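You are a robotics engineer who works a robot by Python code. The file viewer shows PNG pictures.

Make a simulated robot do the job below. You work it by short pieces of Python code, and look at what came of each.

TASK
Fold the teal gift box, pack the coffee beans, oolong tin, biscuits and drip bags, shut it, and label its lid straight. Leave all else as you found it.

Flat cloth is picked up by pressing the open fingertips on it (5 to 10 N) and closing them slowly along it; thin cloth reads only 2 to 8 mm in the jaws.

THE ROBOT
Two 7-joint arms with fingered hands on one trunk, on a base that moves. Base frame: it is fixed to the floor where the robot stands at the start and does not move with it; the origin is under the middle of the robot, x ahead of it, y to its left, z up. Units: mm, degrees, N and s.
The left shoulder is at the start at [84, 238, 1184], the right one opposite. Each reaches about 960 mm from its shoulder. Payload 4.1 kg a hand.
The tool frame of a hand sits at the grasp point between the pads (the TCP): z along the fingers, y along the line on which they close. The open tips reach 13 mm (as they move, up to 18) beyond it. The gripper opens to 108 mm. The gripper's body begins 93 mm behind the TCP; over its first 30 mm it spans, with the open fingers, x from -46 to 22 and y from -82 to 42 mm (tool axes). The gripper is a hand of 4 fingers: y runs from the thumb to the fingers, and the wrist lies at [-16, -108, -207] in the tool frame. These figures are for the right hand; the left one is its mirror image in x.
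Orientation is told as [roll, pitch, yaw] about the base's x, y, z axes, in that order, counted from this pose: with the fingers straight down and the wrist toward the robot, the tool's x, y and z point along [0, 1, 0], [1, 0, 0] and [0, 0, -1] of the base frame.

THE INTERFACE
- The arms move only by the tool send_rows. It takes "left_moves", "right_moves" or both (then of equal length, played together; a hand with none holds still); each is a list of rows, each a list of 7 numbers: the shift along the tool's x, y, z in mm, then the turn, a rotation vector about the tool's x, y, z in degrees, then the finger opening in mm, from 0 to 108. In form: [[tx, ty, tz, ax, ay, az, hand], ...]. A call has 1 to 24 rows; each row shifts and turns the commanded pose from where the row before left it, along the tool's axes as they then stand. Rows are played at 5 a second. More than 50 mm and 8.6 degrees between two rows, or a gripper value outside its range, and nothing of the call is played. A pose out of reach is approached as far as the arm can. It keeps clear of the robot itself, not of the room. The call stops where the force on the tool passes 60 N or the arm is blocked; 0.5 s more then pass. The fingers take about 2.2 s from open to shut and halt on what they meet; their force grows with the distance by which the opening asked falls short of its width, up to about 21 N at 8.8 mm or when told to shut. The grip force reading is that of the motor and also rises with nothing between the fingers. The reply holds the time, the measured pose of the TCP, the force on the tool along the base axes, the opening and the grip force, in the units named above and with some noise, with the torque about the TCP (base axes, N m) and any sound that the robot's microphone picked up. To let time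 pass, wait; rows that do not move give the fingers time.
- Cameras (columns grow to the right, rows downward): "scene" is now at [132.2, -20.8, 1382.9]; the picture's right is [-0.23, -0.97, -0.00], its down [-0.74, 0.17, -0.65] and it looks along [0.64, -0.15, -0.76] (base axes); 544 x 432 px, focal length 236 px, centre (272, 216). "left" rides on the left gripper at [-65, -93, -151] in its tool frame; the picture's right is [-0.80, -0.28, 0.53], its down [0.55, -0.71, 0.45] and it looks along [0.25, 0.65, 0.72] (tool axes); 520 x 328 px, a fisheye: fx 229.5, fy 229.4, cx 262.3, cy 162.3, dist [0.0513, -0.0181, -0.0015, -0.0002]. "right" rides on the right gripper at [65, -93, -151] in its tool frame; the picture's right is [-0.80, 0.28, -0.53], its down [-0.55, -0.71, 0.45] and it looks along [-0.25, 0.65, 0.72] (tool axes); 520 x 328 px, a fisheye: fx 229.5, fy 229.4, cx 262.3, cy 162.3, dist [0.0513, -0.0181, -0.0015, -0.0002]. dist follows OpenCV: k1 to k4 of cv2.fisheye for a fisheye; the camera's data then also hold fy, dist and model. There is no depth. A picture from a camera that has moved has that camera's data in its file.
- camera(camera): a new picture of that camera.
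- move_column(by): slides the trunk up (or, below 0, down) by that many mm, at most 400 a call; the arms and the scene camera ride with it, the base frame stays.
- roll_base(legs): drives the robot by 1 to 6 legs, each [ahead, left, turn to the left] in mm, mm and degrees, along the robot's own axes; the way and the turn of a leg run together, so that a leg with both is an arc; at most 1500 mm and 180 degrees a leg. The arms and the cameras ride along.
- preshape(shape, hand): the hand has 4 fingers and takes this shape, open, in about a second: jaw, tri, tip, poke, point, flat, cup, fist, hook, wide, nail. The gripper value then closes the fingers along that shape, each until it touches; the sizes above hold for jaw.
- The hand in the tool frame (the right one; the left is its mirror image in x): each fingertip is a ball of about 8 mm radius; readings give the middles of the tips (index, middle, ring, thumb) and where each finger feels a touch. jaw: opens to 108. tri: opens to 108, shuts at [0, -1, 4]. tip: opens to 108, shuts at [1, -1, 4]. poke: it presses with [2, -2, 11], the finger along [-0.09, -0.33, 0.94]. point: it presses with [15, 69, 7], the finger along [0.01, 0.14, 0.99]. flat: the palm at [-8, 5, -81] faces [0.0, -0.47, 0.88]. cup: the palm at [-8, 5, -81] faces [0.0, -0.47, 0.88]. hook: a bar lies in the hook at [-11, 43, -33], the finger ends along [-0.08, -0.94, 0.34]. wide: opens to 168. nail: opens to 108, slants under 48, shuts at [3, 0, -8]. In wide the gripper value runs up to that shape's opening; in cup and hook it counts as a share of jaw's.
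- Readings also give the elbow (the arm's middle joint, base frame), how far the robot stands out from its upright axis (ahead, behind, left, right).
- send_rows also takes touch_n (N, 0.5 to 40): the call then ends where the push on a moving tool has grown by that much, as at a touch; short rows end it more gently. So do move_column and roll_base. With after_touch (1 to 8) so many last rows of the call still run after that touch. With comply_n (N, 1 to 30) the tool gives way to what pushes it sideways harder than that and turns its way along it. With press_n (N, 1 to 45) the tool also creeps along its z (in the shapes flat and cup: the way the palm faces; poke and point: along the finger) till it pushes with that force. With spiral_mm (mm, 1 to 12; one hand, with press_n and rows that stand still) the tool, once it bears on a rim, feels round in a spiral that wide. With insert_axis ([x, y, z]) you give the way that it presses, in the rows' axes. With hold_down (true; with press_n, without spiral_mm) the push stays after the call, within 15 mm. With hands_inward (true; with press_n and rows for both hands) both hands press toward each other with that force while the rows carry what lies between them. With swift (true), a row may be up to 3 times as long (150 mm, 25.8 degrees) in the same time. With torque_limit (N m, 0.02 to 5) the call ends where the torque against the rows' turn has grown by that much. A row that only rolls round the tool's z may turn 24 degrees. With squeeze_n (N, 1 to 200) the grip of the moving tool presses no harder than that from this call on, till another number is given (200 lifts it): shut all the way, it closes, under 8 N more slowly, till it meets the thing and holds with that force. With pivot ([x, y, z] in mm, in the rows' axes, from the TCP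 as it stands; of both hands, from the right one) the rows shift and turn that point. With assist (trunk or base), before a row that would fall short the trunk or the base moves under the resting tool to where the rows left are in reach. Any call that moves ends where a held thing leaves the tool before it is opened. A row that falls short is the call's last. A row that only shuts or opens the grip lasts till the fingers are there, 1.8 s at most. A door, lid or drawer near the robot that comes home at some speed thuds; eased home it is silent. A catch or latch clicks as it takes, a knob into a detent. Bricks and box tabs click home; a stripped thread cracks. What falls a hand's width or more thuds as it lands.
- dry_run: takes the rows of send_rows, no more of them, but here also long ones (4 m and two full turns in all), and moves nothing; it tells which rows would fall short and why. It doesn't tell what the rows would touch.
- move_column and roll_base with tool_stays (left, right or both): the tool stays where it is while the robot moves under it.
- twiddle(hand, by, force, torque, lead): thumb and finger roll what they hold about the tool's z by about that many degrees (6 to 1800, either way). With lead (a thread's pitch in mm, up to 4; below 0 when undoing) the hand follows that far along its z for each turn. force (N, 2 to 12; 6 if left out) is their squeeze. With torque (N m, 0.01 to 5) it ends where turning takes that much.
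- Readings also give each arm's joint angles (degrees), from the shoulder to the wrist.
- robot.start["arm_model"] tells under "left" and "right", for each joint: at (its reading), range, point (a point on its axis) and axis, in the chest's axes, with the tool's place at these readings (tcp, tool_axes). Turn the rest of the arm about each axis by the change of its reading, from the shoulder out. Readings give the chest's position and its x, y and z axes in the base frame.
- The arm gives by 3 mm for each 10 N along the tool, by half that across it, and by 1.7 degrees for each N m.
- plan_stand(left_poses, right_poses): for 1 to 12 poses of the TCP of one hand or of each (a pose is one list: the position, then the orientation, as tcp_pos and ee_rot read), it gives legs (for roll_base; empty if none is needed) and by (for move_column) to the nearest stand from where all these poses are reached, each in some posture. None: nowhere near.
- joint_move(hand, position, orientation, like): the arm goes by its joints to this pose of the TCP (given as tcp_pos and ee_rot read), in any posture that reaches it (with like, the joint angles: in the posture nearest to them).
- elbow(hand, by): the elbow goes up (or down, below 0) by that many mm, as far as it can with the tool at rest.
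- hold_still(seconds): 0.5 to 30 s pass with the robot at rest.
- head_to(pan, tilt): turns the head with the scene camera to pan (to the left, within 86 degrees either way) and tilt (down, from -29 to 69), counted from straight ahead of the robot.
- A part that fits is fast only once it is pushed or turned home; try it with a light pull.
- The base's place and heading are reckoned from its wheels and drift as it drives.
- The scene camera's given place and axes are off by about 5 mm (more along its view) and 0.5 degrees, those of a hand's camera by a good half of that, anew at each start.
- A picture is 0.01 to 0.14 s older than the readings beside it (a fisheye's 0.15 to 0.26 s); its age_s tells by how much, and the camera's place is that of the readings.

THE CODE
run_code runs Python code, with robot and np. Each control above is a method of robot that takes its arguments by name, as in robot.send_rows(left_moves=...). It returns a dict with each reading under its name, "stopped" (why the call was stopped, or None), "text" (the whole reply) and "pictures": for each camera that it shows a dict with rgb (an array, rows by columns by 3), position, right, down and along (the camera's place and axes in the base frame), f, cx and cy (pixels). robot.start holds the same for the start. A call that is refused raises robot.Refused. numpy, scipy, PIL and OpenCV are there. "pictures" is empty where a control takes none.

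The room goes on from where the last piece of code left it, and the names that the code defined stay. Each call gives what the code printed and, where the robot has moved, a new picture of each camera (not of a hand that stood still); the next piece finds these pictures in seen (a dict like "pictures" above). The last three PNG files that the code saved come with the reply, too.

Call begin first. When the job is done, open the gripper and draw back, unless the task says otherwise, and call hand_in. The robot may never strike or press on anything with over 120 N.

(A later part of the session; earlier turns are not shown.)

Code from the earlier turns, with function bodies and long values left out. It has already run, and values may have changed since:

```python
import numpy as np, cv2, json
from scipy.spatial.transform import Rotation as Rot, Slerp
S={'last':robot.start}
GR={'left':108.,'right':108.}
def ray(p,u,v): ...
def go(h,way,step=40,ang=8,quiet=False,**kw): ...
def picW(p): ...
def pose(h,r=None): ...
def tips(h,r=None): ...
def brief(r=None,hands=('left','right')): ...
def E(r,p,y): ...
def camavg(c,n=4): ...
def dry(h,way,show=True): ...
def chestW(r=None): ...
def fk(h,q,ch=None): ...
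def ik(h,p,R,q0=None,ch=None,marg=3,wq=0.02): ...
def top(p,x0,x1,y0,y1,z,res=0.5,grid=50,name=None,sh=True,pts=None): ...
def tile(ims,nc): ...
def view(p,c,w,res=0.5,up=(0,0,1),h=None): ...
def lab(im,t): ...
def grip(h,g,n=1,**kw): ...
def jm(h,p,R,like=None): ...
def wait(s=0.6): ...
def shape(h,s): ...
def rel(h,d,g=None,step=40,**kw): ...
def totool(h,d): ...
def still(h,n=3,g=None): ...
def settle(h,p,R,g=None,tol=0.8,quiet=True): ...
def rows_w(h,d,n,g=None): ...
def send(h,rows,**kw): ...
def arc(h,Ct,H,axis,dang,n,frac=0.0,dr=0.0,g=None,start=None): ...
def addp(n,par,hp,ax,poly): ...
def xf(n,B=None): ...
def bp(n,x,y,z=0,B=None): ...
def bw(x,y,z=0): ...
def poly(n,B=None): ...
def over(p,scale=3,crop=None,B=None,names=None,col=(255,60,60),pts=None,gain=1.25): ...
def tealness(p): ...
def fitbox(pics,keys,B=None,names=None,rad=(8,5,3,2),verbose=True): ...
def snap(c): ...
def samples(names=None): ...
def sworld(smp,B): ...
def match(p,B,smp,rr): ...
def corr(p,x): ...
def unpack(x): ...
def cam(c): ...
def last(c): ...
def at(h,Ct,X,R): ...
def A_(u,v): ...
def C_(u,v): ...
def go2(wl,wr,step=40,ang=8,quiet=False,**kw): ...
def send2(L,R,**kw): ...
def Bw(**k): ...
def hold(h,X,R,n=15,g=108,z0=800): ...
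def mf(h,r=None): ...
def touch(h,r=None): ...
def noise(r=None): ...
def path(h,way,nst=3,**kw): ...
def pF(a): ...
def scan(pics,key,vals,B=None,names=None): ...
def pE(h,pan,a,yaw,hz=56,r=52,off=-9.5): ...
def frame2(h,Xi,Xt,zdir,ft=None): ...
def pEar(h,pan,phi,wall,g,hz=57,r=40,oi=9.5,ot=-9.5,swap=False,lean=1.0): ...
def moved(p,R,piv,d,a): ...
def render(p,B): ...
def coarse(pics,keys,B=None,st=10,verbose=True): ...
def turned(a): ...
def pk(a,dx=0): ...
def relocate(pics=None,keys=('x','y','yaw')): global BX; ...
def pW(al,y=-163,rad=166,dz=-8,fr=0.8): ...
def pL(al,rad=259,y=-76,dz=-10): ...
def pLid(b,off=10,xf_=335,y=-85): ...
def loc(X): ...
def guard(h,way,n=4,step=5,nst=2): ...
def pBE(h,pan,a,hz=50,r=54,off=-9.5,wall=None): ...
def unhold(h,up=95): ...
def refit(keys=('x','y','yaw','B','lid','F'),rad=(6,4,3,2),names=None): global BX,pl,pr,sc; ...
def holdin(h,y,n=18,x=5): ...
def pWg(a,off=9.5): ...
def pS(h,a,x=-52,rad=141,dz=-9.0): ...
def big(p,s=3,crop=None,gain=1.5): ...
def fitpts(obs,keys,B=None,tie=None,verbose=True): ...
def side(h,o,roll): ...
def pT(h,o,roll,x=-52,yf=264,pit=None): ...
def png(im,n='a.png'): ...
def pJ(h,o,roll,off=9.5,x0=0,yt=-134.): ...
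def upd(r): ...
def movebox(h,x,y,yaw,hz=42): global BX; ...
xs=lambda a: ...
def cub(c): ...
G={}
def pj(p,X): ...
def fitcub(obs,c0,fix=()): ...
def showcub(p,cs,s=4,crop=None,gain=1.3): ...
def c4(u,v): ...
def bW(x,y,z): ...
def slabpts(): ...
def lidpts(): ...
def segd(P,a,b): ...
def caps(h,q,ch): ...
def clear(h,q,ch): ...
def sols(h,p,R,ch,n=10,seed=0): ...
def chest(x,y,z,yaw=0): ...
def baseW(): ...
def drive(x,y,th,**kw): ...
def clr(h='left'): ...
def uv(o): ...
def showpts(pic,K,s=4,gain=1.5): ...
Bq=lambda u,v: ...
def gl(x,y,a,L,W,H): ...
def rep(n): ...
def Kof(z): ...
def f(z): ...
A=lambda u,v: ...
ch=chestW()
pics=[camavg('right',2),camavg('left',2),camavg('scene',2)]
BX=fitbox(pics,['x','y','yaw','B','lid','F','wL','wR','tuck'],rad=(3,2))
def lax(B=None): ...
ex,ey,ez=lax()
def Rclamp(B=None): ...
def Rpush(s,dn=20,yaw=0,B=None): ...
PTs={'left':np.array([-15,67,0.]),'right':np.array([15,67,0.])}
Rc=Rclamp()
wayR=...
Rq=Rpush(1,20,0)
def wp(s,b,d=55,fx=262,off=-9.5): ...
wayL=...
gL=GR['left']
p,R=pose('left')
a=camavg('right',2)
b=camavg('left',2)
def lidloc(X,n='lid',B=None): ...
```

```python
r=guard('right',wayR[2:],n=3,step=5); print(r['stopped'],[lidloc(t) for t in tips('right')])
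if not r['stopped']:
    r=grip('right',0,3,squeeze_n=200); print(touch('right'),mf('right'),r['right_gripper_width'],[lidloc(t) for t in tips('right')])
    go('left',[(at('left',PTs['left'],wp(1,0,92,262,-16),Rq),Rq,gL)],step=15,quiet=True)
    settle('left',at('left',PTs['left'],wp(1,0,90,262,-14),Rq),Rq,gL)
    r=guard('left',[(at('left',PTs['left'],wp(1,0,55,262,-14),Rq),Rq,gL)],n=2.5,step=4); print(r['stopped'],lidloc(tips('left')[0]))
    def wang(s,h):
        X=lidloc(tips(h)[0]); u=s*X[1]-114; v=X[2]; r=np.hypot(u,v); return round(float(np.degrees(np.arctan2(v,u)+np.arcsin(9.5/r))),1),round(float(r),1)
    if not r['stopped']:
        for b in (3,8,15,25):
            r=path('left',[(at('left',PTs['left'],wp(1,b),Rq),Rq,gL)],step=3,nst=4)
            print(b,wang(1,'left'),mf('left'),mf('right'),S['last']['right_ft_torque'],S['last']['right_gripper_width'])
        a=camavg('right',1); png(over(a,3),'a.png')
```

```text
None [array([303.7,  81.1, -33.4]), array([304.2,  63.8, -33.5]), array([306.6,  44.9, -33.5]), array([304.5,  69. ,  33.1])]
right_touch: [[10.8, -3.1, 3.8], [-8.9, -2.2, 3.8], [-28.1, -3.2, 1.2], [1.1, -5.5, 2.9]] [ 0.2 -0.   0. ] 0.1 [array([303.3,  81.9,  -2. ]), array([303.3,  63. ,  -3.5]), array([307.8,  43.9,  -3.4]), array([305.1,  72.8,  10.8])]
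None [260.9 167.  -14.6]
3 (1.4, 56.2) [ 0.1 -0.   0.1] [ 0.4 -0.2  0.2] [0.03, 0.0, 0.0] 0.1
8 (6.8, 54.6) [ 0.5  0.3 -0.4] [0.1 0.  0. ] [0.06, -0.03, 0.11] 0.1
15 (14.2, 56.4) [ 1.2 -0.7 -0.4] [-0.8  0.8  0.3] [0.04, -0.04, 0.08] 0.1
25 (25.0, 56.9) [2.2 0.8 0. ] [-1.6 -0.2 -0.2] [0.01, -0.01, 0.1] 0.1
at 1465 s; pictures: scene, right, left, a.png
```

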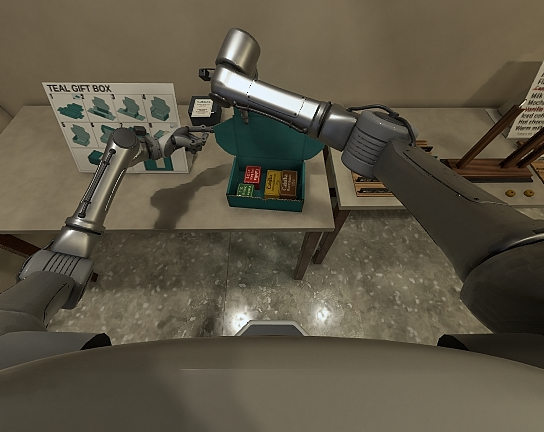

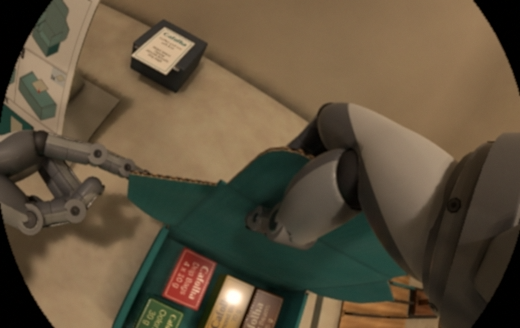

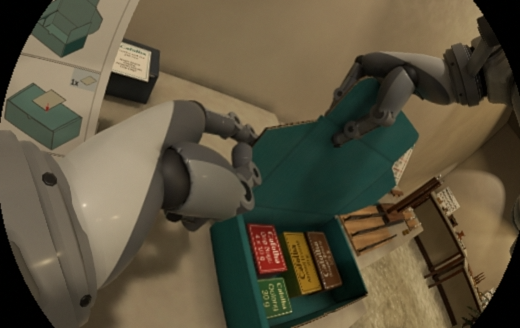

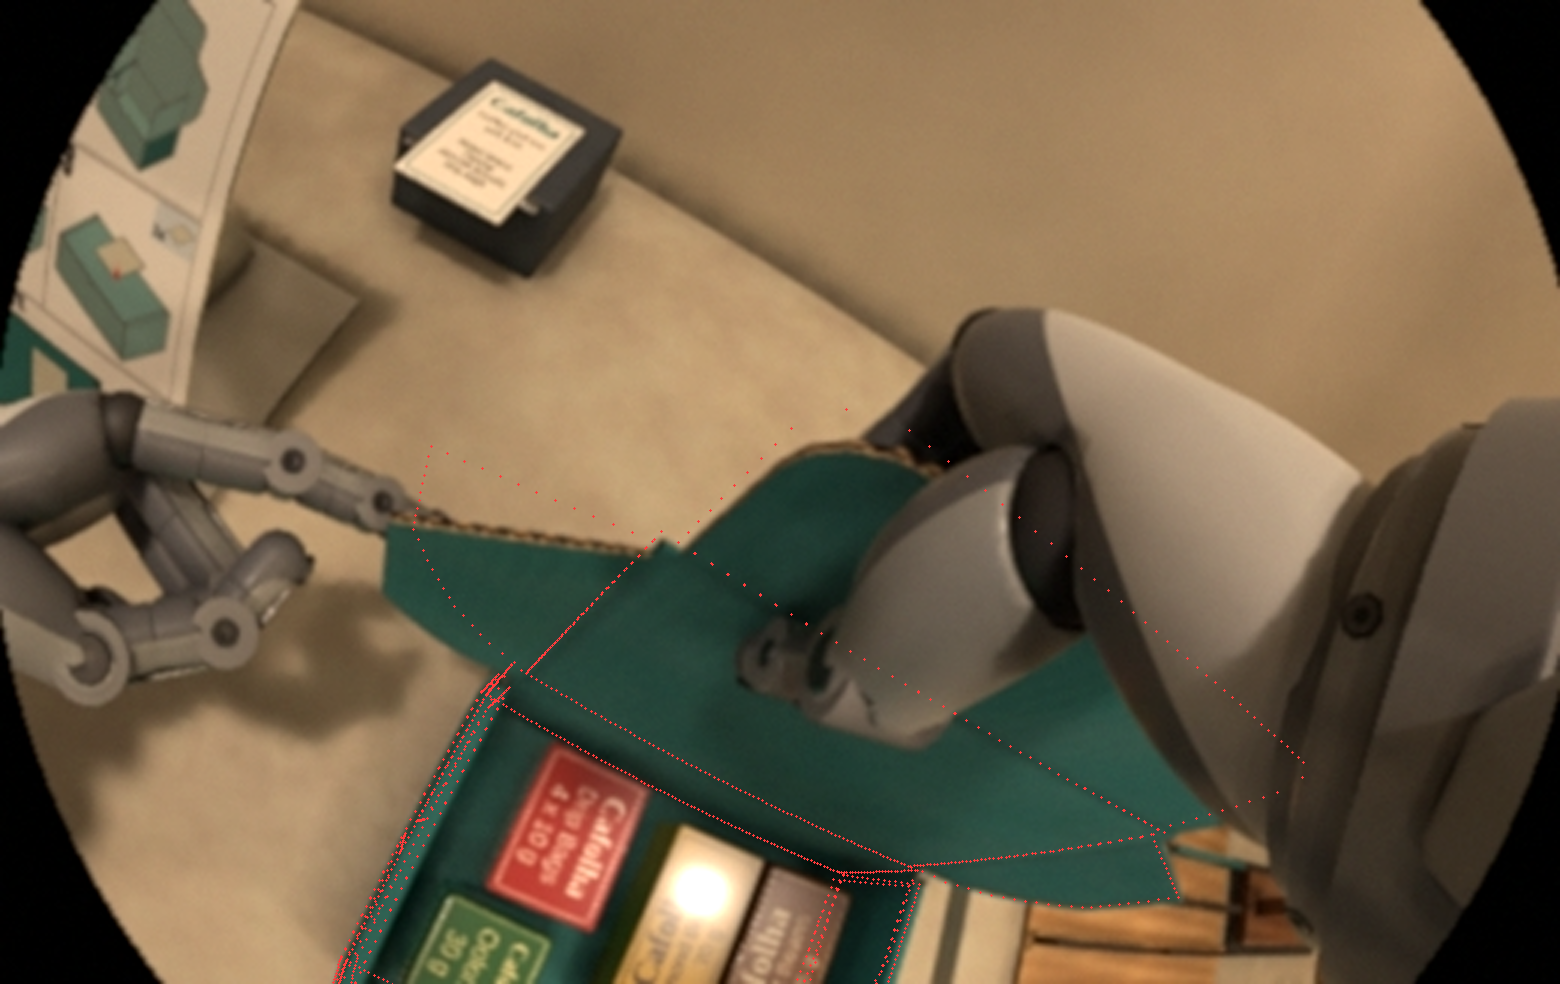

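```python
BX['lid']+=1.5
def wpush(h,s,bs,Rq,d=55,fx=262,step=4):
    o='right' if h=='left' else 'left'; b0=wang(s,h)[0]
    for b in bs:
        n=max(1,int(abs(b-b0)/5)); way=[(at(h,PTs[h],wp(s,x,d,fx),Rq),Rq,GR[h],1) for x in np.linspace(b0,b,n+1)[1:]]
        r=path(h,way,nst=4); b0=b
        print(b,wang(s,h),mf(h),mf(o),touch(h))
        if r['stopped'] or np.linalg.norm(mf(h))>9: break
wpush('left',1,(45,70,90,110),Rq)
a=camavg('right',1); png(over(a,3,B=Bw(wL=110)),'a.png')
```

```text
45 (47.3, 55.8) [2.5 0.5 0.6] [-2.7  0.3  0. ] left_touch: [[-16.3, 62.2, 3.8], -, -, -]
70 (68.4, 55.8) [2.1 1.1 0.6] [-1.9 -1.3  0.4] left_touch: [[-17.0, 65.8, 5.5], -, -, -]
90 (92.2, 54.8) [ 0.6  1.9 -0.1] [-1.  -2.2 -0. ] left_touch: [[-20.0, 71.9, 6.6], -, -, -]
110 (110.2, 55.5) [ 0.2  2.3 -0.5] [-0.3 -2.6  0.2] left_touch: [[-20.1, 74.3, 6.0], -, -, -]
at 1474 s; pictures: scene, left, a.png
```

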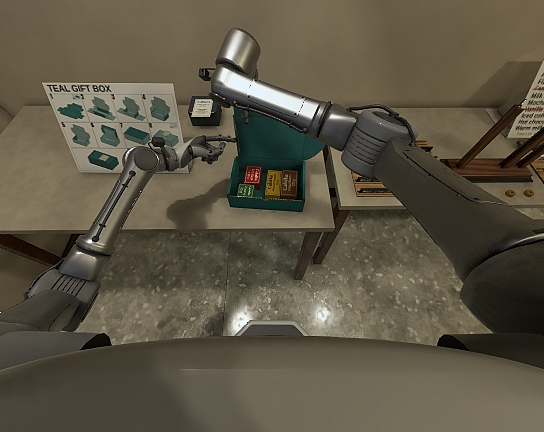

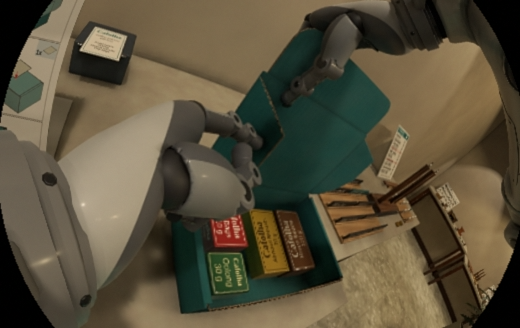

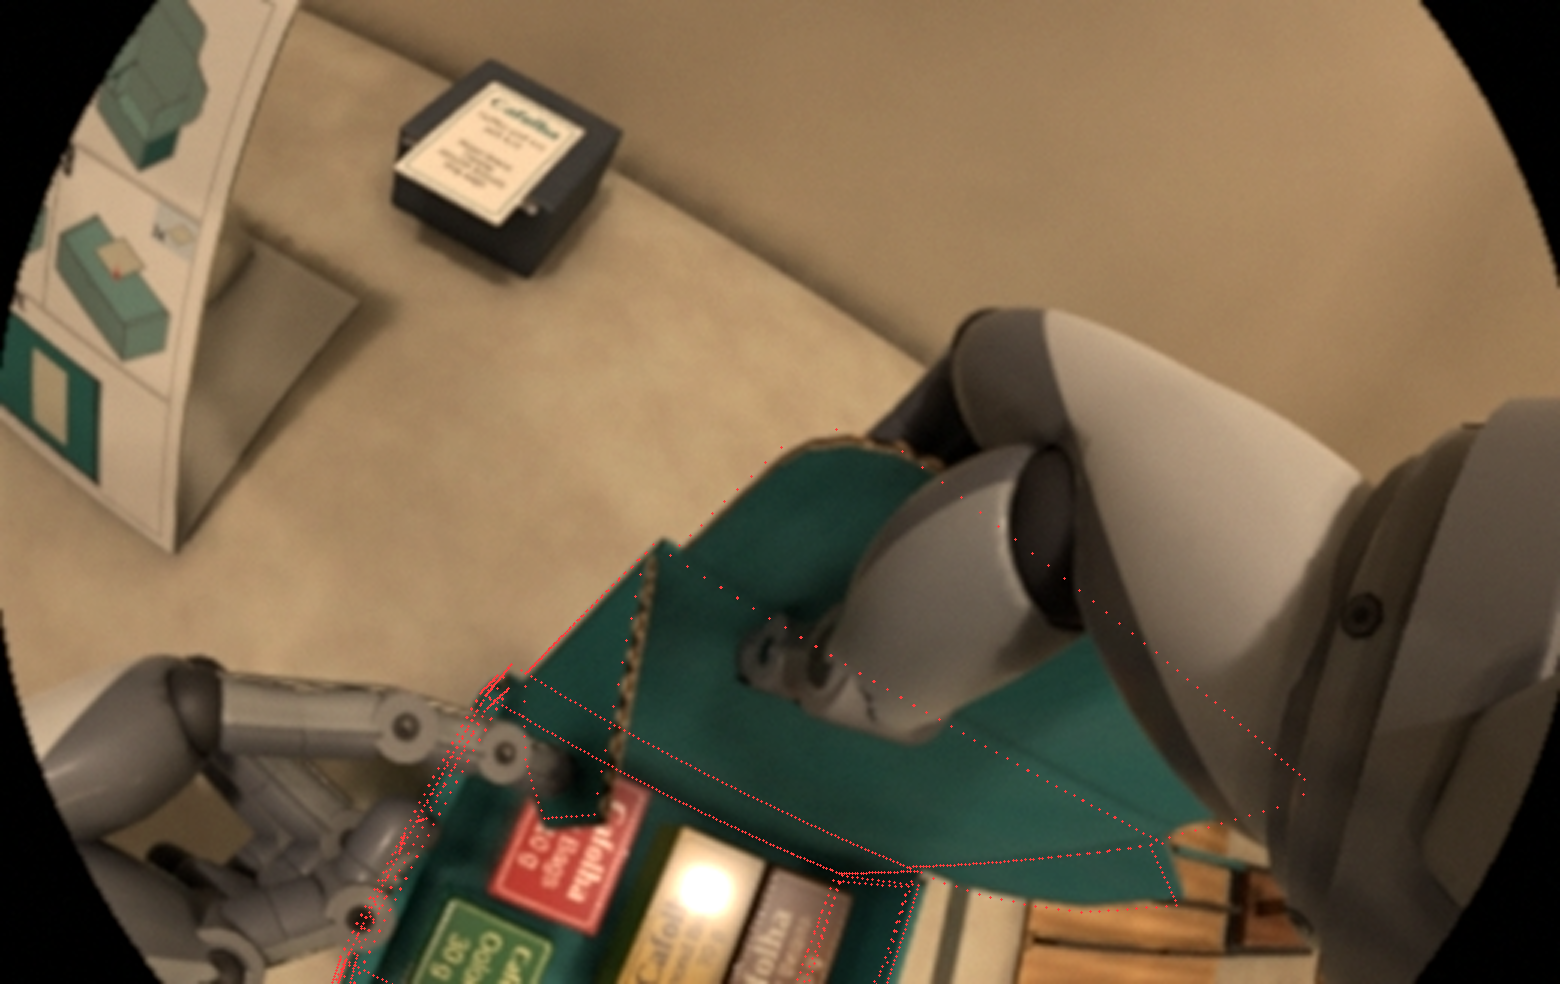

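```python
wpush('left',1,(100,90,80,70,60,52),Rq)
a=camavg('right',1); B=fitbox([a],['wL'],B=Bw(wL=66),rad=(10,6,3)); png(over(a,3,B=B),'a.png')
```

```text
100 (101.8, 56.4) [-0.2  1.1  0.1] [ 0.1 -1.6 -0. ] left_touch: [[-19.8, 72.7, 5.6], -, -, -]
90 (88.7, 53.9) [ 0.3  0.5 -0.1] [-0.5 -1.1 -0. ] left_touch: [[-17.8, 69.8, 5.9], -, -, -]
80 (80.0, 54.6) [ 0.2  0.2 -0.2] [-0.3 -0.8 -0.2] None
70 (70.4, 54.9) [-0.2 -0.  -0.1] [-0.1 -0.4 -0. ] None
60 (58.8, 56.6) [ 0.  -0.   0.4] [-0.5 -0.8 -0. ] None
52 (51.9, 54.4) [-0.1  0.2  0. ] [-0.3 -0.6 -0.2] None
{'wL': 129.9} n 109 med 1.75
at 1484 s; pictures: scene, left, a.png
```

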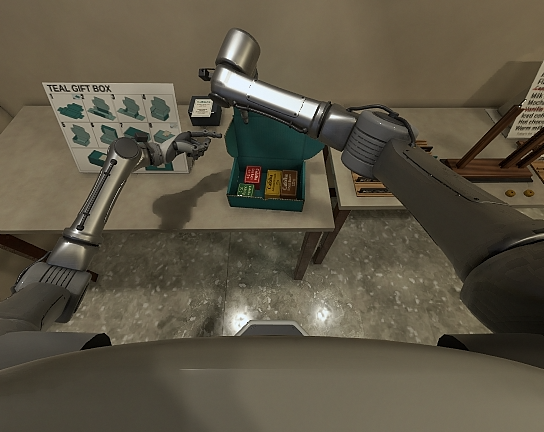

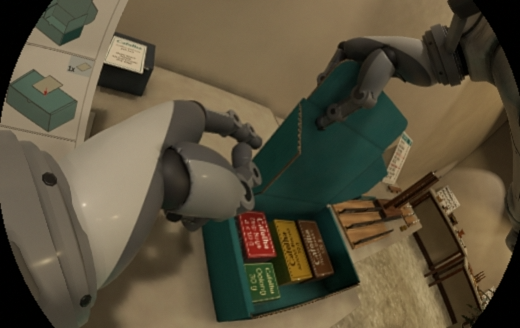

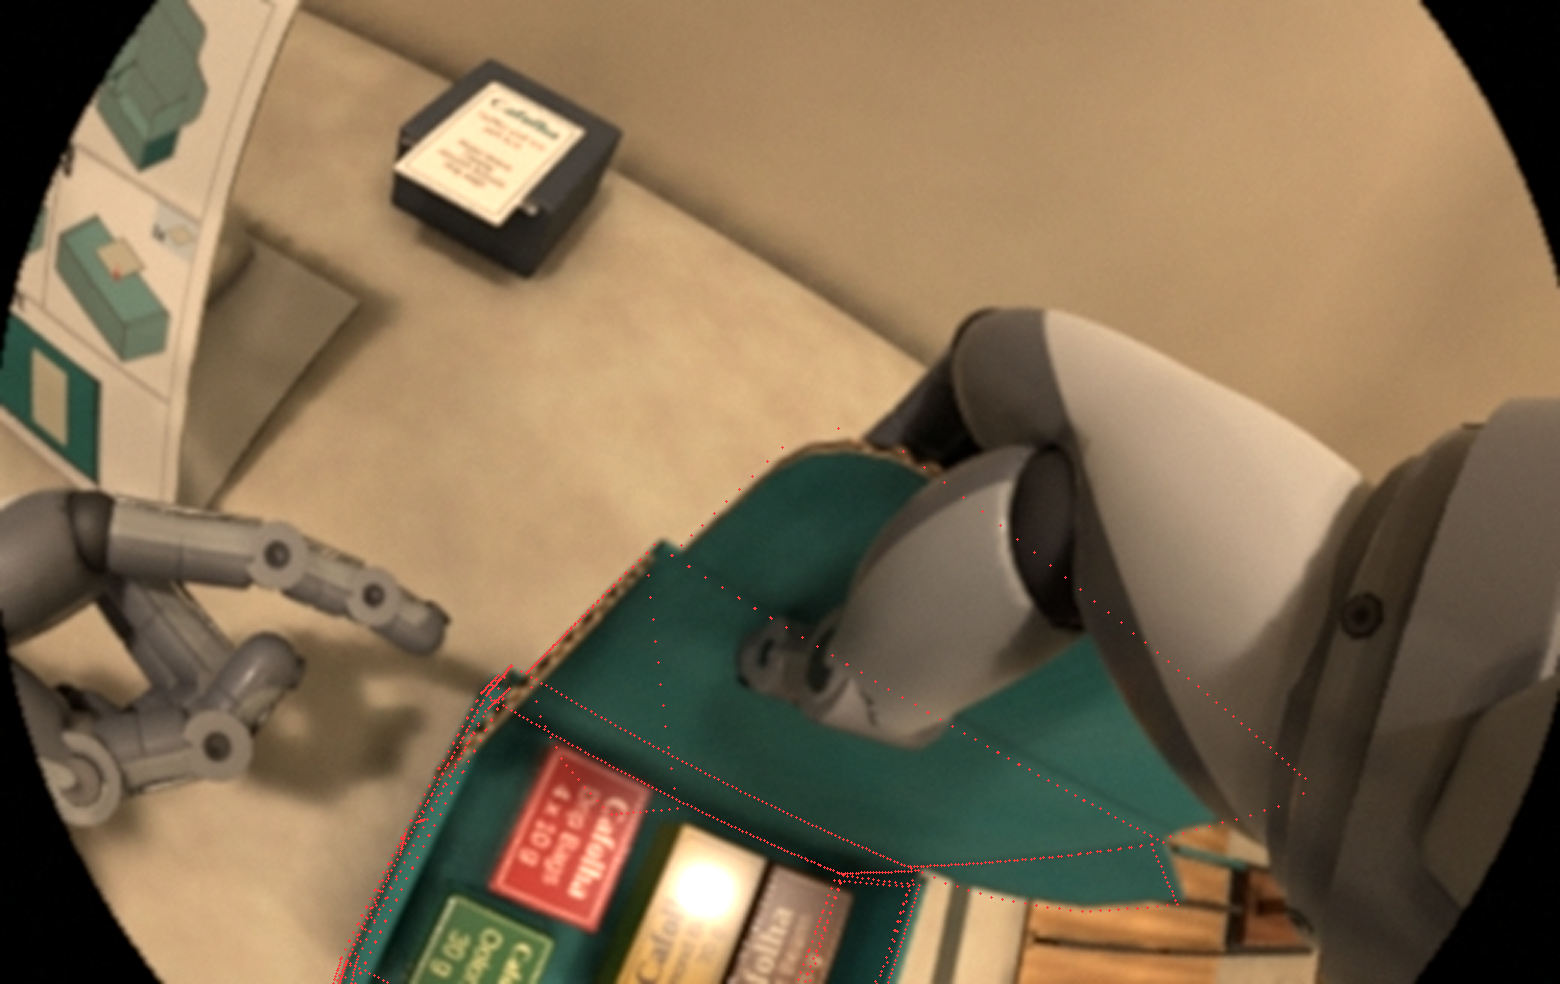

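```python
def onplane(p,u,v,P0,n):
    d=np.array(ray(p,u,v)).reshape(-1)[-3:]; o=np.array(p['position']); return o+d*((P0-o)@n)/(d@n)
def wingang(p,s,root,tip,sc,off=(0,0)):
    ex,ey,ez=lax(); f=lambda q:((q[0]+.5)/sc-.5+off[0],(q[1]+.5)/sc-.5+off[1])
    A=lidloc(onplane(p,*f(root),bp('lid',311,0),ex)); T=lidloc(onplane(p,*f(tip),bp('lid',285,0),ex))
    d=T-A; print('root',A,'tip',T,'len',round(np.hypot(d[1],d[2]),1)); return round(float(np.degrees(np.arctan2(d[2],s*d[1]))),1)
print(wingang(a,1,(655,552),(468,745),3))
wpush('left',1,(85,105,120),Rq); wait(1.0)
wpush('left',1,(100,80,60),Rq)
a=camavg('right',2); png(big(a,8,(110,160,260,300),1.5),'a.png')
```

```text
root [311.  112.8   1.2] tip [285.  127.7  61. ] len 61.6
76.0
85 (81.7, 54.2) [-0.2  0.3  0.1] [ 0.2 -0.9  0.1] None
105 (105.5, 56.3) [0.3 1.5 0. ] [-0.6 -1.1 -0.1] left_touch: [[-19.7, 72.4, 5.6], -, -, -]
120 (121.9, 58.6) [-0.4  1.6 -0.7] [ 0.5 -2.   0.1] left_touch: [[-19.7, 73.0, 5.8], -, -, -]
100 (99.0, 54.3) [-0.2  0.8 -0.4] [ 0.  -0.9  0. ] left_touch: [[-19.7, 74.1, 5.3], -, -, -]
80 (82.1, 53.9) [ 0.1 -0.1 -0. ] [ 0.  -0.4  0.2] None
60 (59.2, 56.1) [ 0.1  0.  -0. ] [-0.4 -0.3  0.2] None
at 1498 s; pictures: scene, left, a.png
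```

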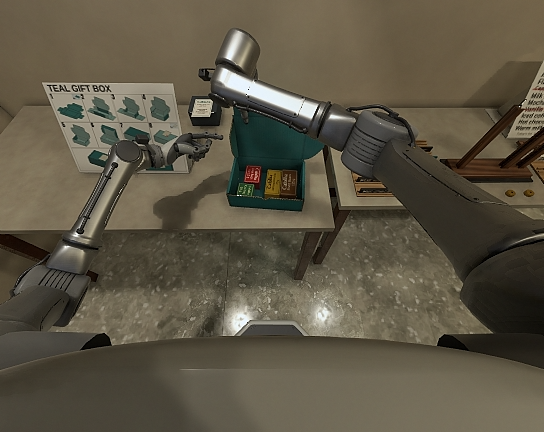

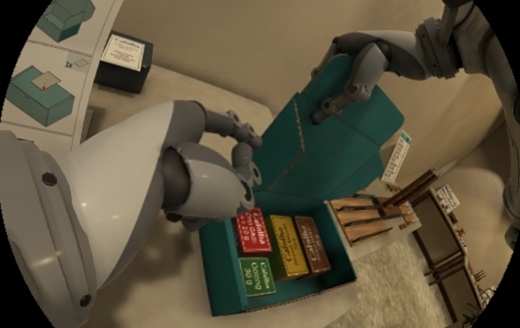

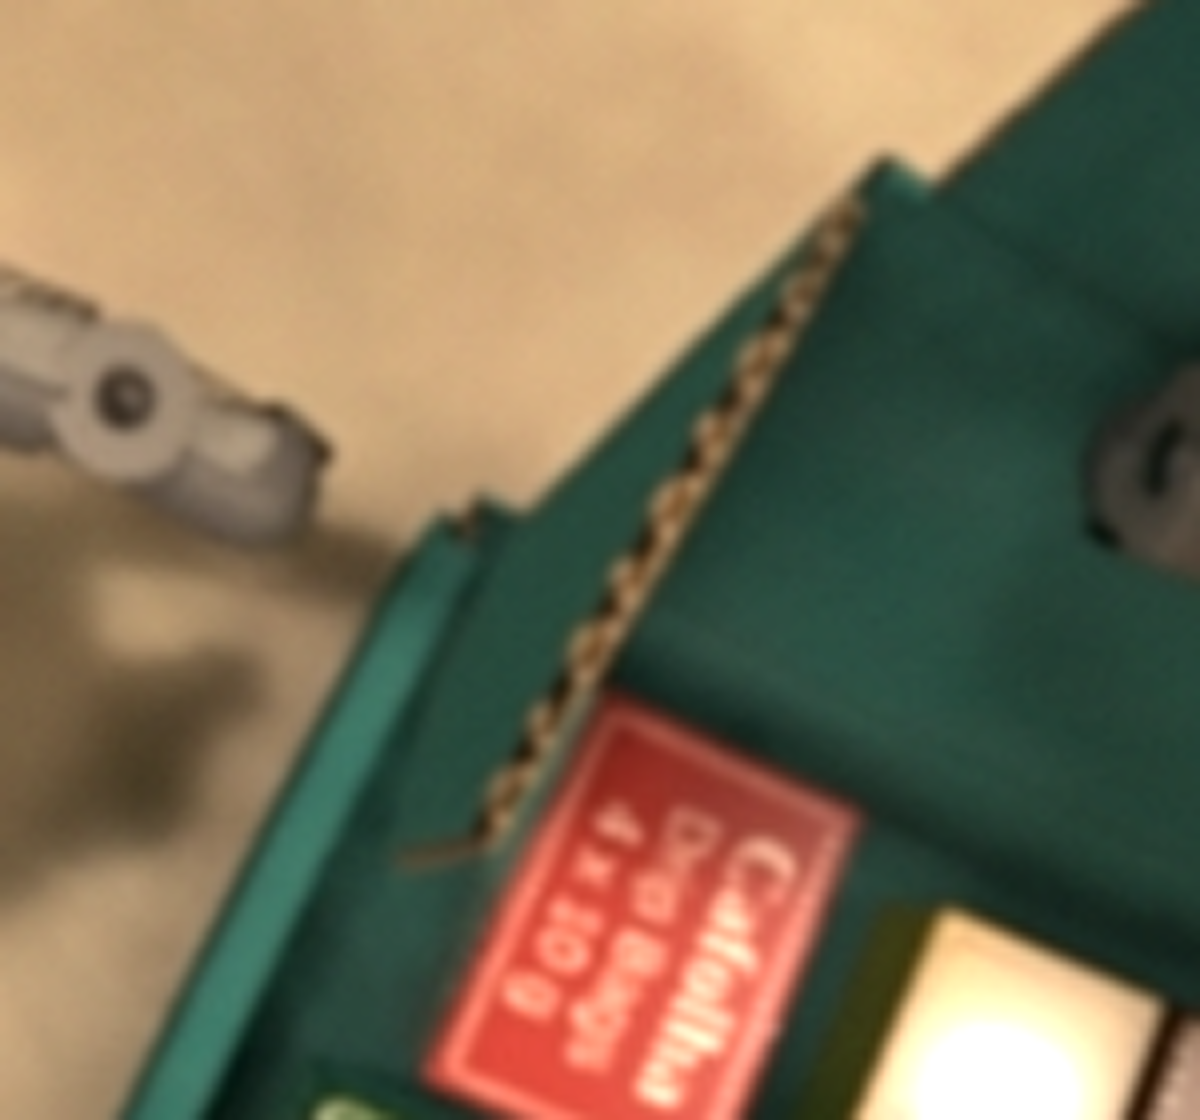

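```python
print(wingang(a,1,(848,205),(485,850),8,(110,160)))
ex,ey,ez=lax()
print(lidloc(onplane(a,400/8+110-.44,862/8+160-.44,bp('lid',228,0),ex)))
b=camavg('left',3)
png(over(b,8,(220,70,340,240),B=Bw(wL=88),gain=2.0),'a.png'); png(big(b,8,(220,70,340,240),2.4),'b.png'); png(over(a,8,(110,160,260,300),B=Bw(wL=88)),'c.png')
```

```text
root [311.  114.    3.4] tip [285.  112.7  67.2] len 63.8
91.2
[228.  113.1  66.7]
at 1498 s; pictures: a.png, b.png, c.png
```

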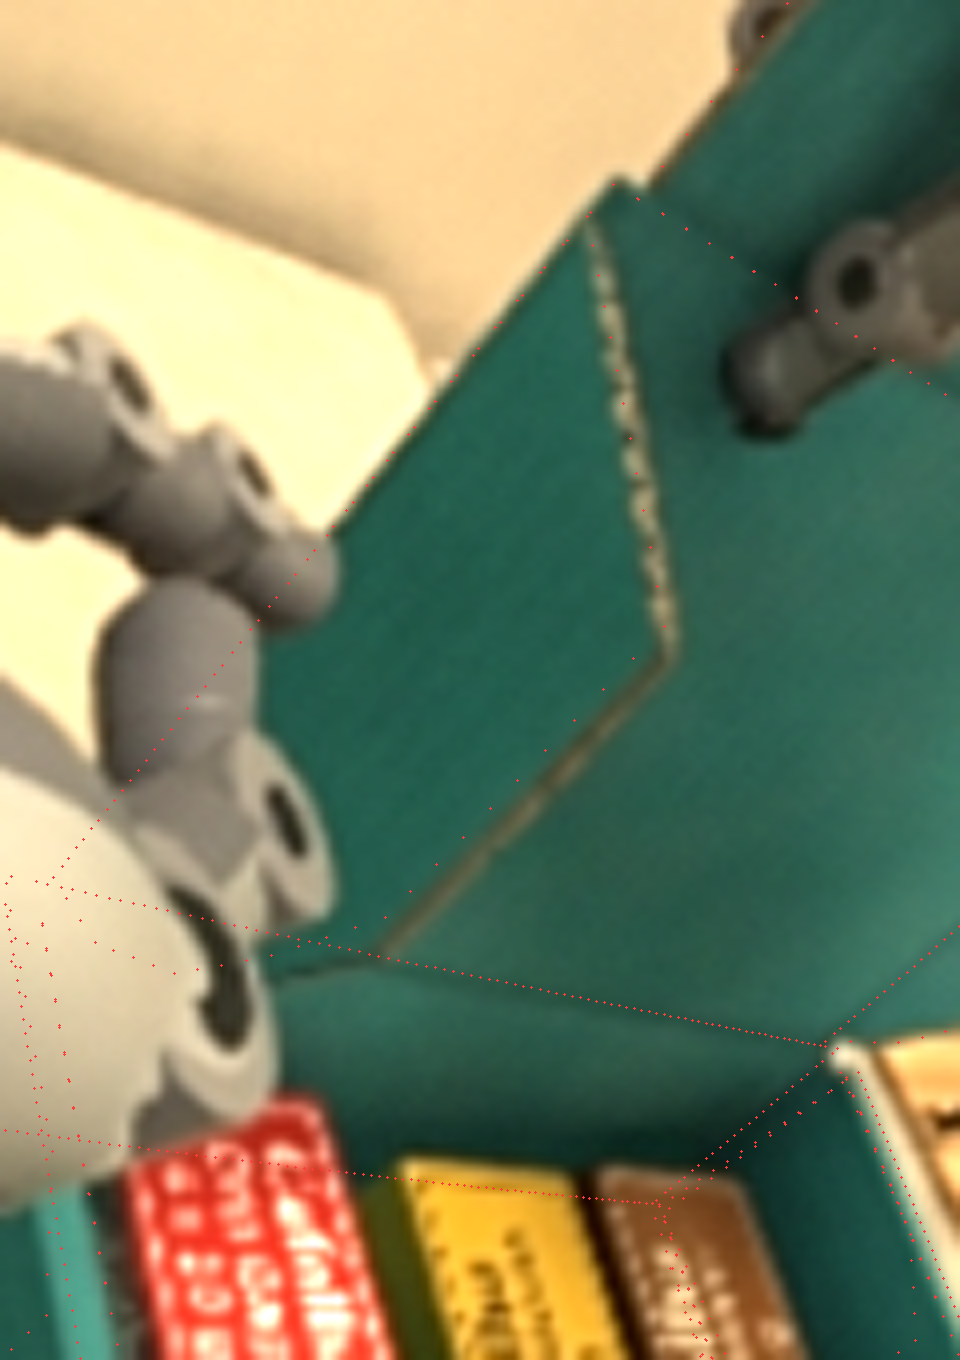

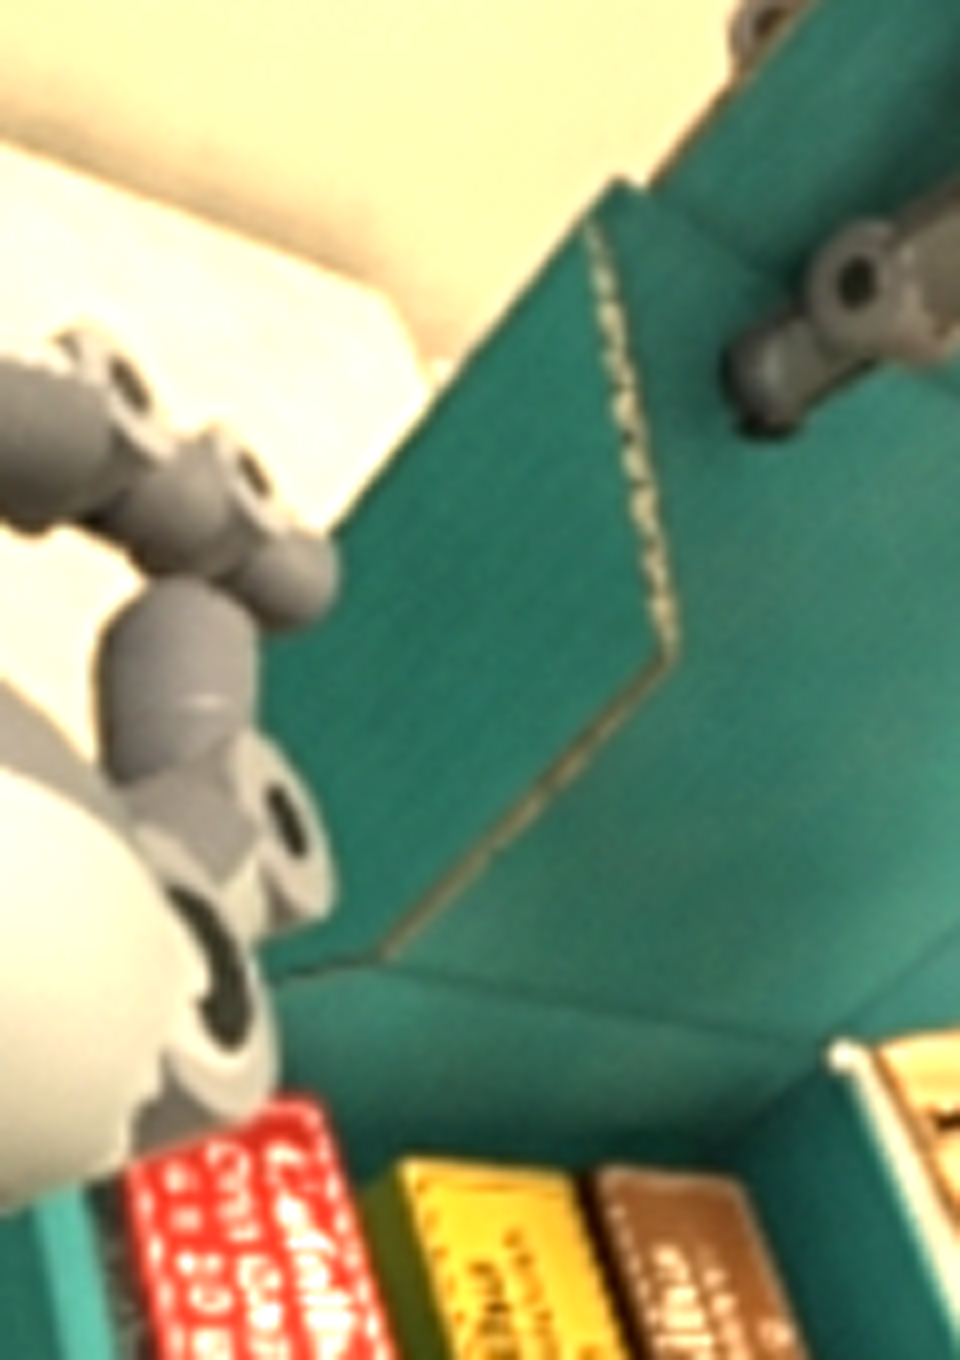

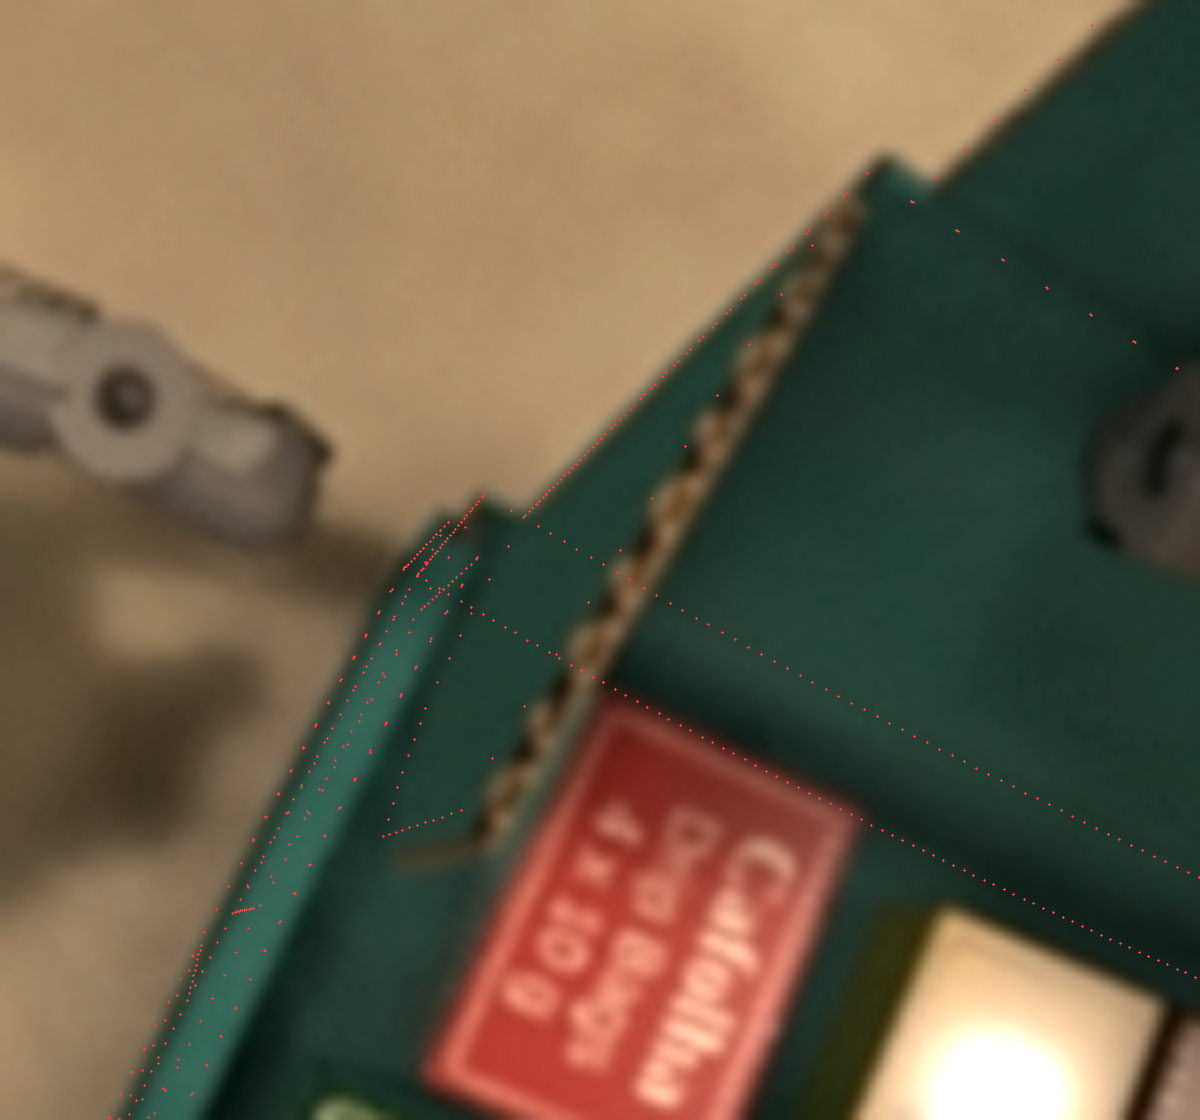

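```python
BX['wL']=91.5
p,R=pose('left'); go('left',[(p+[-60,70,10],R,gL),((260,-250,1000),R,gL)],step=20,quiet=True)
grip('right',50,2); r=guard('right',[wayR[1]],n=3,step=8); print(r['stopped'])
Rq2=Rpush(-1,20,0)
way=[((400,-600,1130),E(0,0,10),50),((270,-760,1050),E(20,0,20),50),((255,-770,995),Rq2,50)]
t=dry('right',way)
if 'every row' in t:
    go('right',way,step=25,ang=7); print(S['last']['right_joint angles']); shape('right','point')
shape('left','jaw')
go('left',[((240,-300,1040),E(0,0,-35),50)],step=25,ang=7); wait(0.5)
pics=[camavg('right',2),camavg('left',2),camavg('scene',2)]
BX=fitbox(pics,['x','y','yaw','B','lid','wR','tuck'],rad=(4,3,2))
png(over(pics[0],2),'a.png'); png(over(pics[1],2),'b.png')
```

```text
None
every row is in reach
right fingertips at the last pose, as now bent (base frame): [[521.0, -639.0, 998.0], [521.0, -645.0, 980.0], [522.0, -655.0, 965.0], [456.0, -657.0, 992.0]]
t 1513.0 stopped None
  right [ 253.6 -768.9  993.3] [70.   4.7 -7.4] F [-0.8 -0.1  0. ] w 50.3 gf 0.1 jaw elb [ -212. -1030.  1026.]
[-1.6, 45.9, -8.7, 121.9, 75.6, -37.9, 51.9]
t 1518.9 stopped None
  left [ 237.1 -298.6 1042.3] [  0.1  -0.1 -35. ] F [-0.3  0.2  0. ] w 49.8 gf 0.1 jaw elb [ -41.   21. 1120.]
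{'x': 365.2, 'y': -517.6, 'yaw': -6.6, 'B': 84.5, 'lid': 0.9, 'wR': 9.8, 'tuck': 0.0} n 899 med 0.51
at 1519 s; pictures: scene, right, left, a.png, b.png
```

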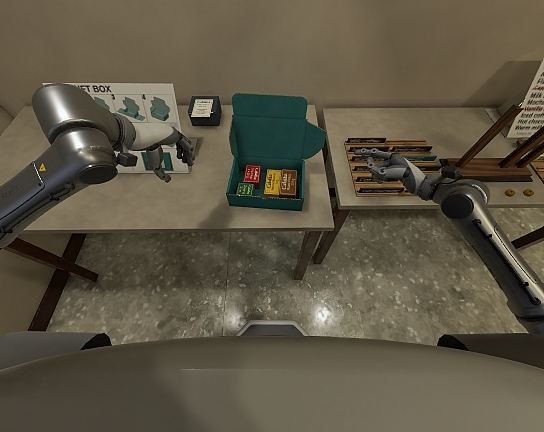

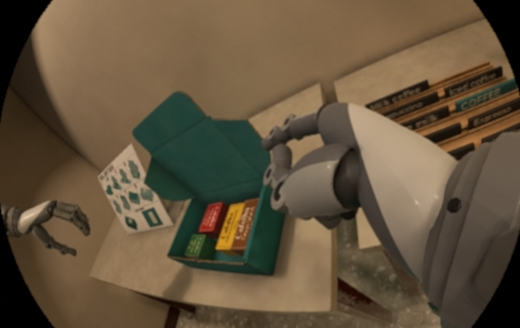

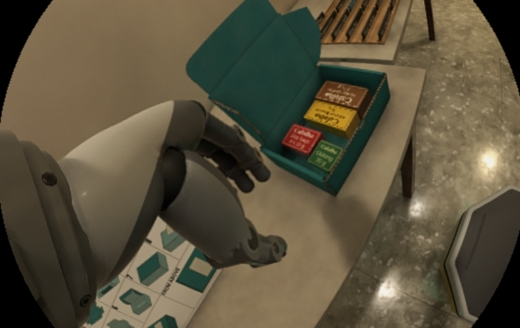

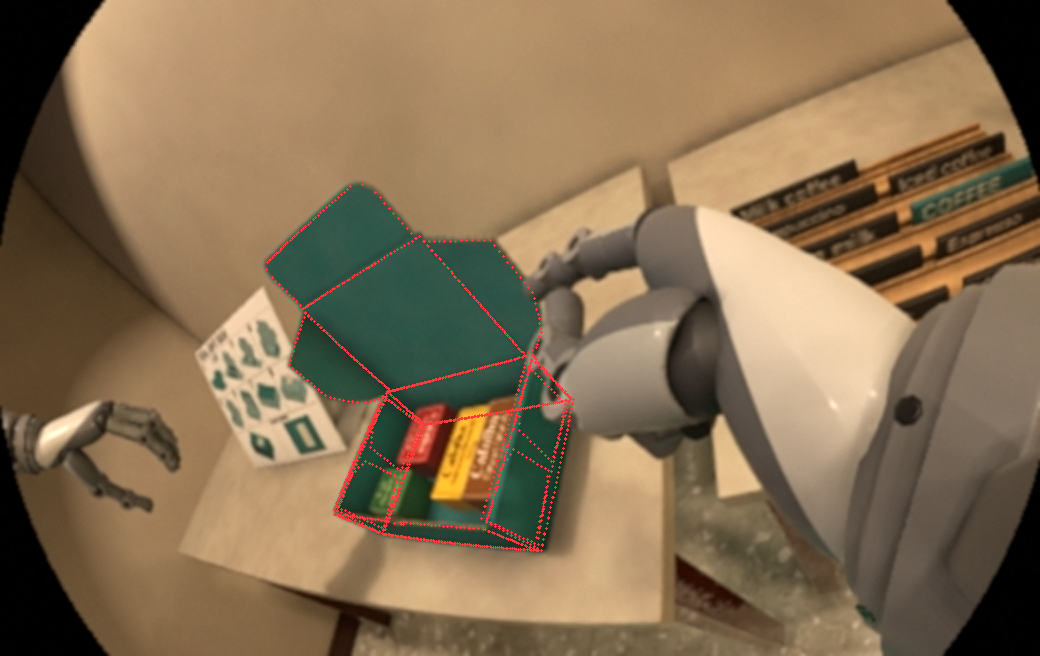

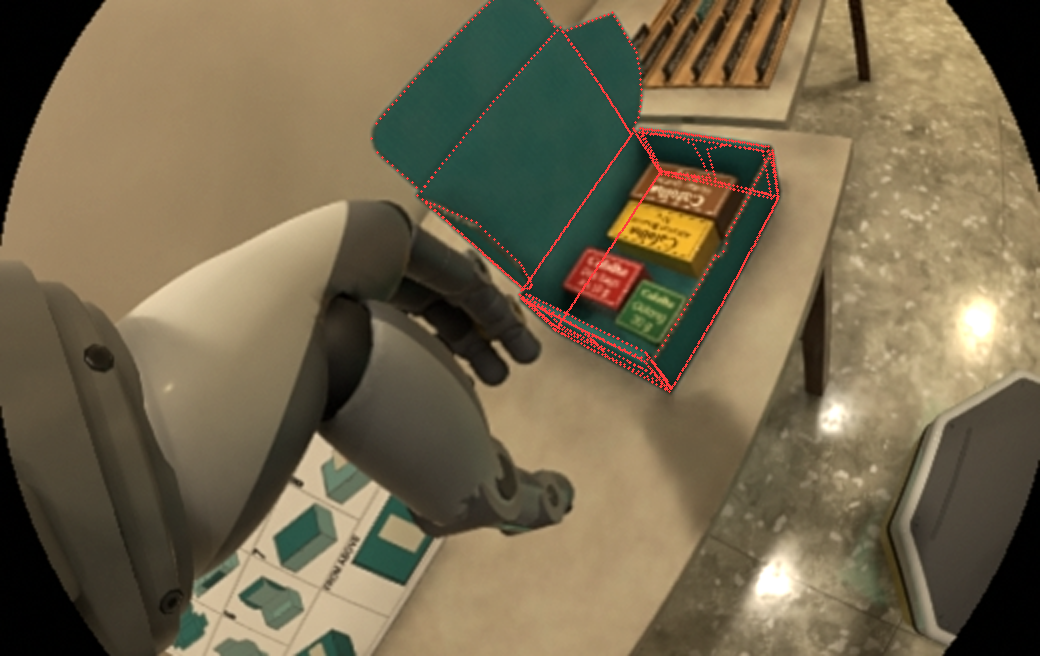

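```python
Rc=Rclamp(); Rq2=Rpush(-1,20,0); gR=GR['right']
wayC=[((330,-430,1125),E(0,0,-15),50),(at('left',[0,0,4],bp('lid',405,-72,-3),Rc),Rc,50),(at('left',[0,0,4],bp('lid',303,-72,-3),Rc),Rc,50)]
t=dry('left',wayC)
wayP=[(at('right',PTs['right'],wp(-1,10,92,262,-18),Rq2),Rq2,gR)]+[(at('right',PTs['right'],wp(-1,b),Rq2),Rq2,gR) for b in (10,45,90,125)]
t2=dry('right',wayP)
if 'every row' in t and 'every row' in t2:
    go('left',wayC[:2],step=25,ang=6,quiet=True); settle('left',*wayC[1])
    r=guard('left',wayC[2:],n=3,step=5); print(r['stopped'],[lidloc(t) for t in tips('left')])
    if not r['stopped']:
        r=grip('left',0,3,squeeze_n=200); print(touch('left'),mf('left'),[lidloc(t) for t in tips('left')])
        go('right',wayP[:1],step=15,quiet=True); settle('right',*wayP[0])
        r=guard('right',[(at('right',PTs['right'],wp(-1,10,55,262,-15),Rq2),Rq2,gR)],n=2.5,step=4); print(r['stopped'],lidloc(tips('right')[0]))
        if not r['stopped']:
            wpush('right',-1,(25,45,70,90,110),Rq2)
            a=camavg('left',1); png(over(a,3,B=Bw(wR=110)),'a.png')
```

```text
every row is in reach
left fingertips at the last pose, as now bent (base frame): [[667.0, -428.0, 999.0], [663.0, -411.0, 999.0], [661.0, -394.0, 1002.0], [600.0, -431.0, 1005.0]]
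every row is in reach
right fingertips at the last pose, as now bent (base frame): [[579.0, -456.0, 967.0], [520.0, -538.0, 969.0], [517.0, -549.0, 957.0], [552.0, -491.0, 975.0]]
None [array([303. , -79.2, -38.8]), array([303.3, -61.7, -39.4]), array([306.1, -44.6, -39.9]), array([304. , -68.5,  27.1])]
left_touch: [[-6.8, -1.1, 2.6], [8.9, -1.0, 4.5], [28.2, -0.9, 0.1], [-1.0, -4.3, 2.7]] [-0.2  0.1 -0.2] [array([303.8, -78. , -10.3]), array([303.3, -61.9, -11.6]), array([306.9, -43.5, -11.3]), array([304. , -72. ,   3.2])]
None [ 261.3 -170.1   -8.2]
25 (24.2, 55.4) [ 1.7 -0.1 -0.2] [-2.  -0.1 -0.3] right_touch: [[15.9, 61.8, 2.4], -, -, -]
45 (44.8, 58.2) [ 2.7 -0.6  0.4] [-2.5  0.  -0.1] right_touch: [[15.9, 62.2, 3.7], -, -, -]
70 (70.2, 55.9) [ 1.3 -1.7 -0.6] [-1.2  1.1  0.1] right_touch: [[17.3, 64.5, 6.4], -, -, -]
90 (93.6, 56.1) [-0.2 -1.9  0.1] [-0.3  2.   0. ] right_touch: [[19.9, 71.8, 6.9], -, -, -]
110 (107.3, 56.5) [ 0.1 -1.8  0.2] [-0.3  2.2 -0.2] right_touch: [[19.9, 73.4, 6.6], -, -, -]
at 1553 s; pictures: scene, right, left, a.png
```

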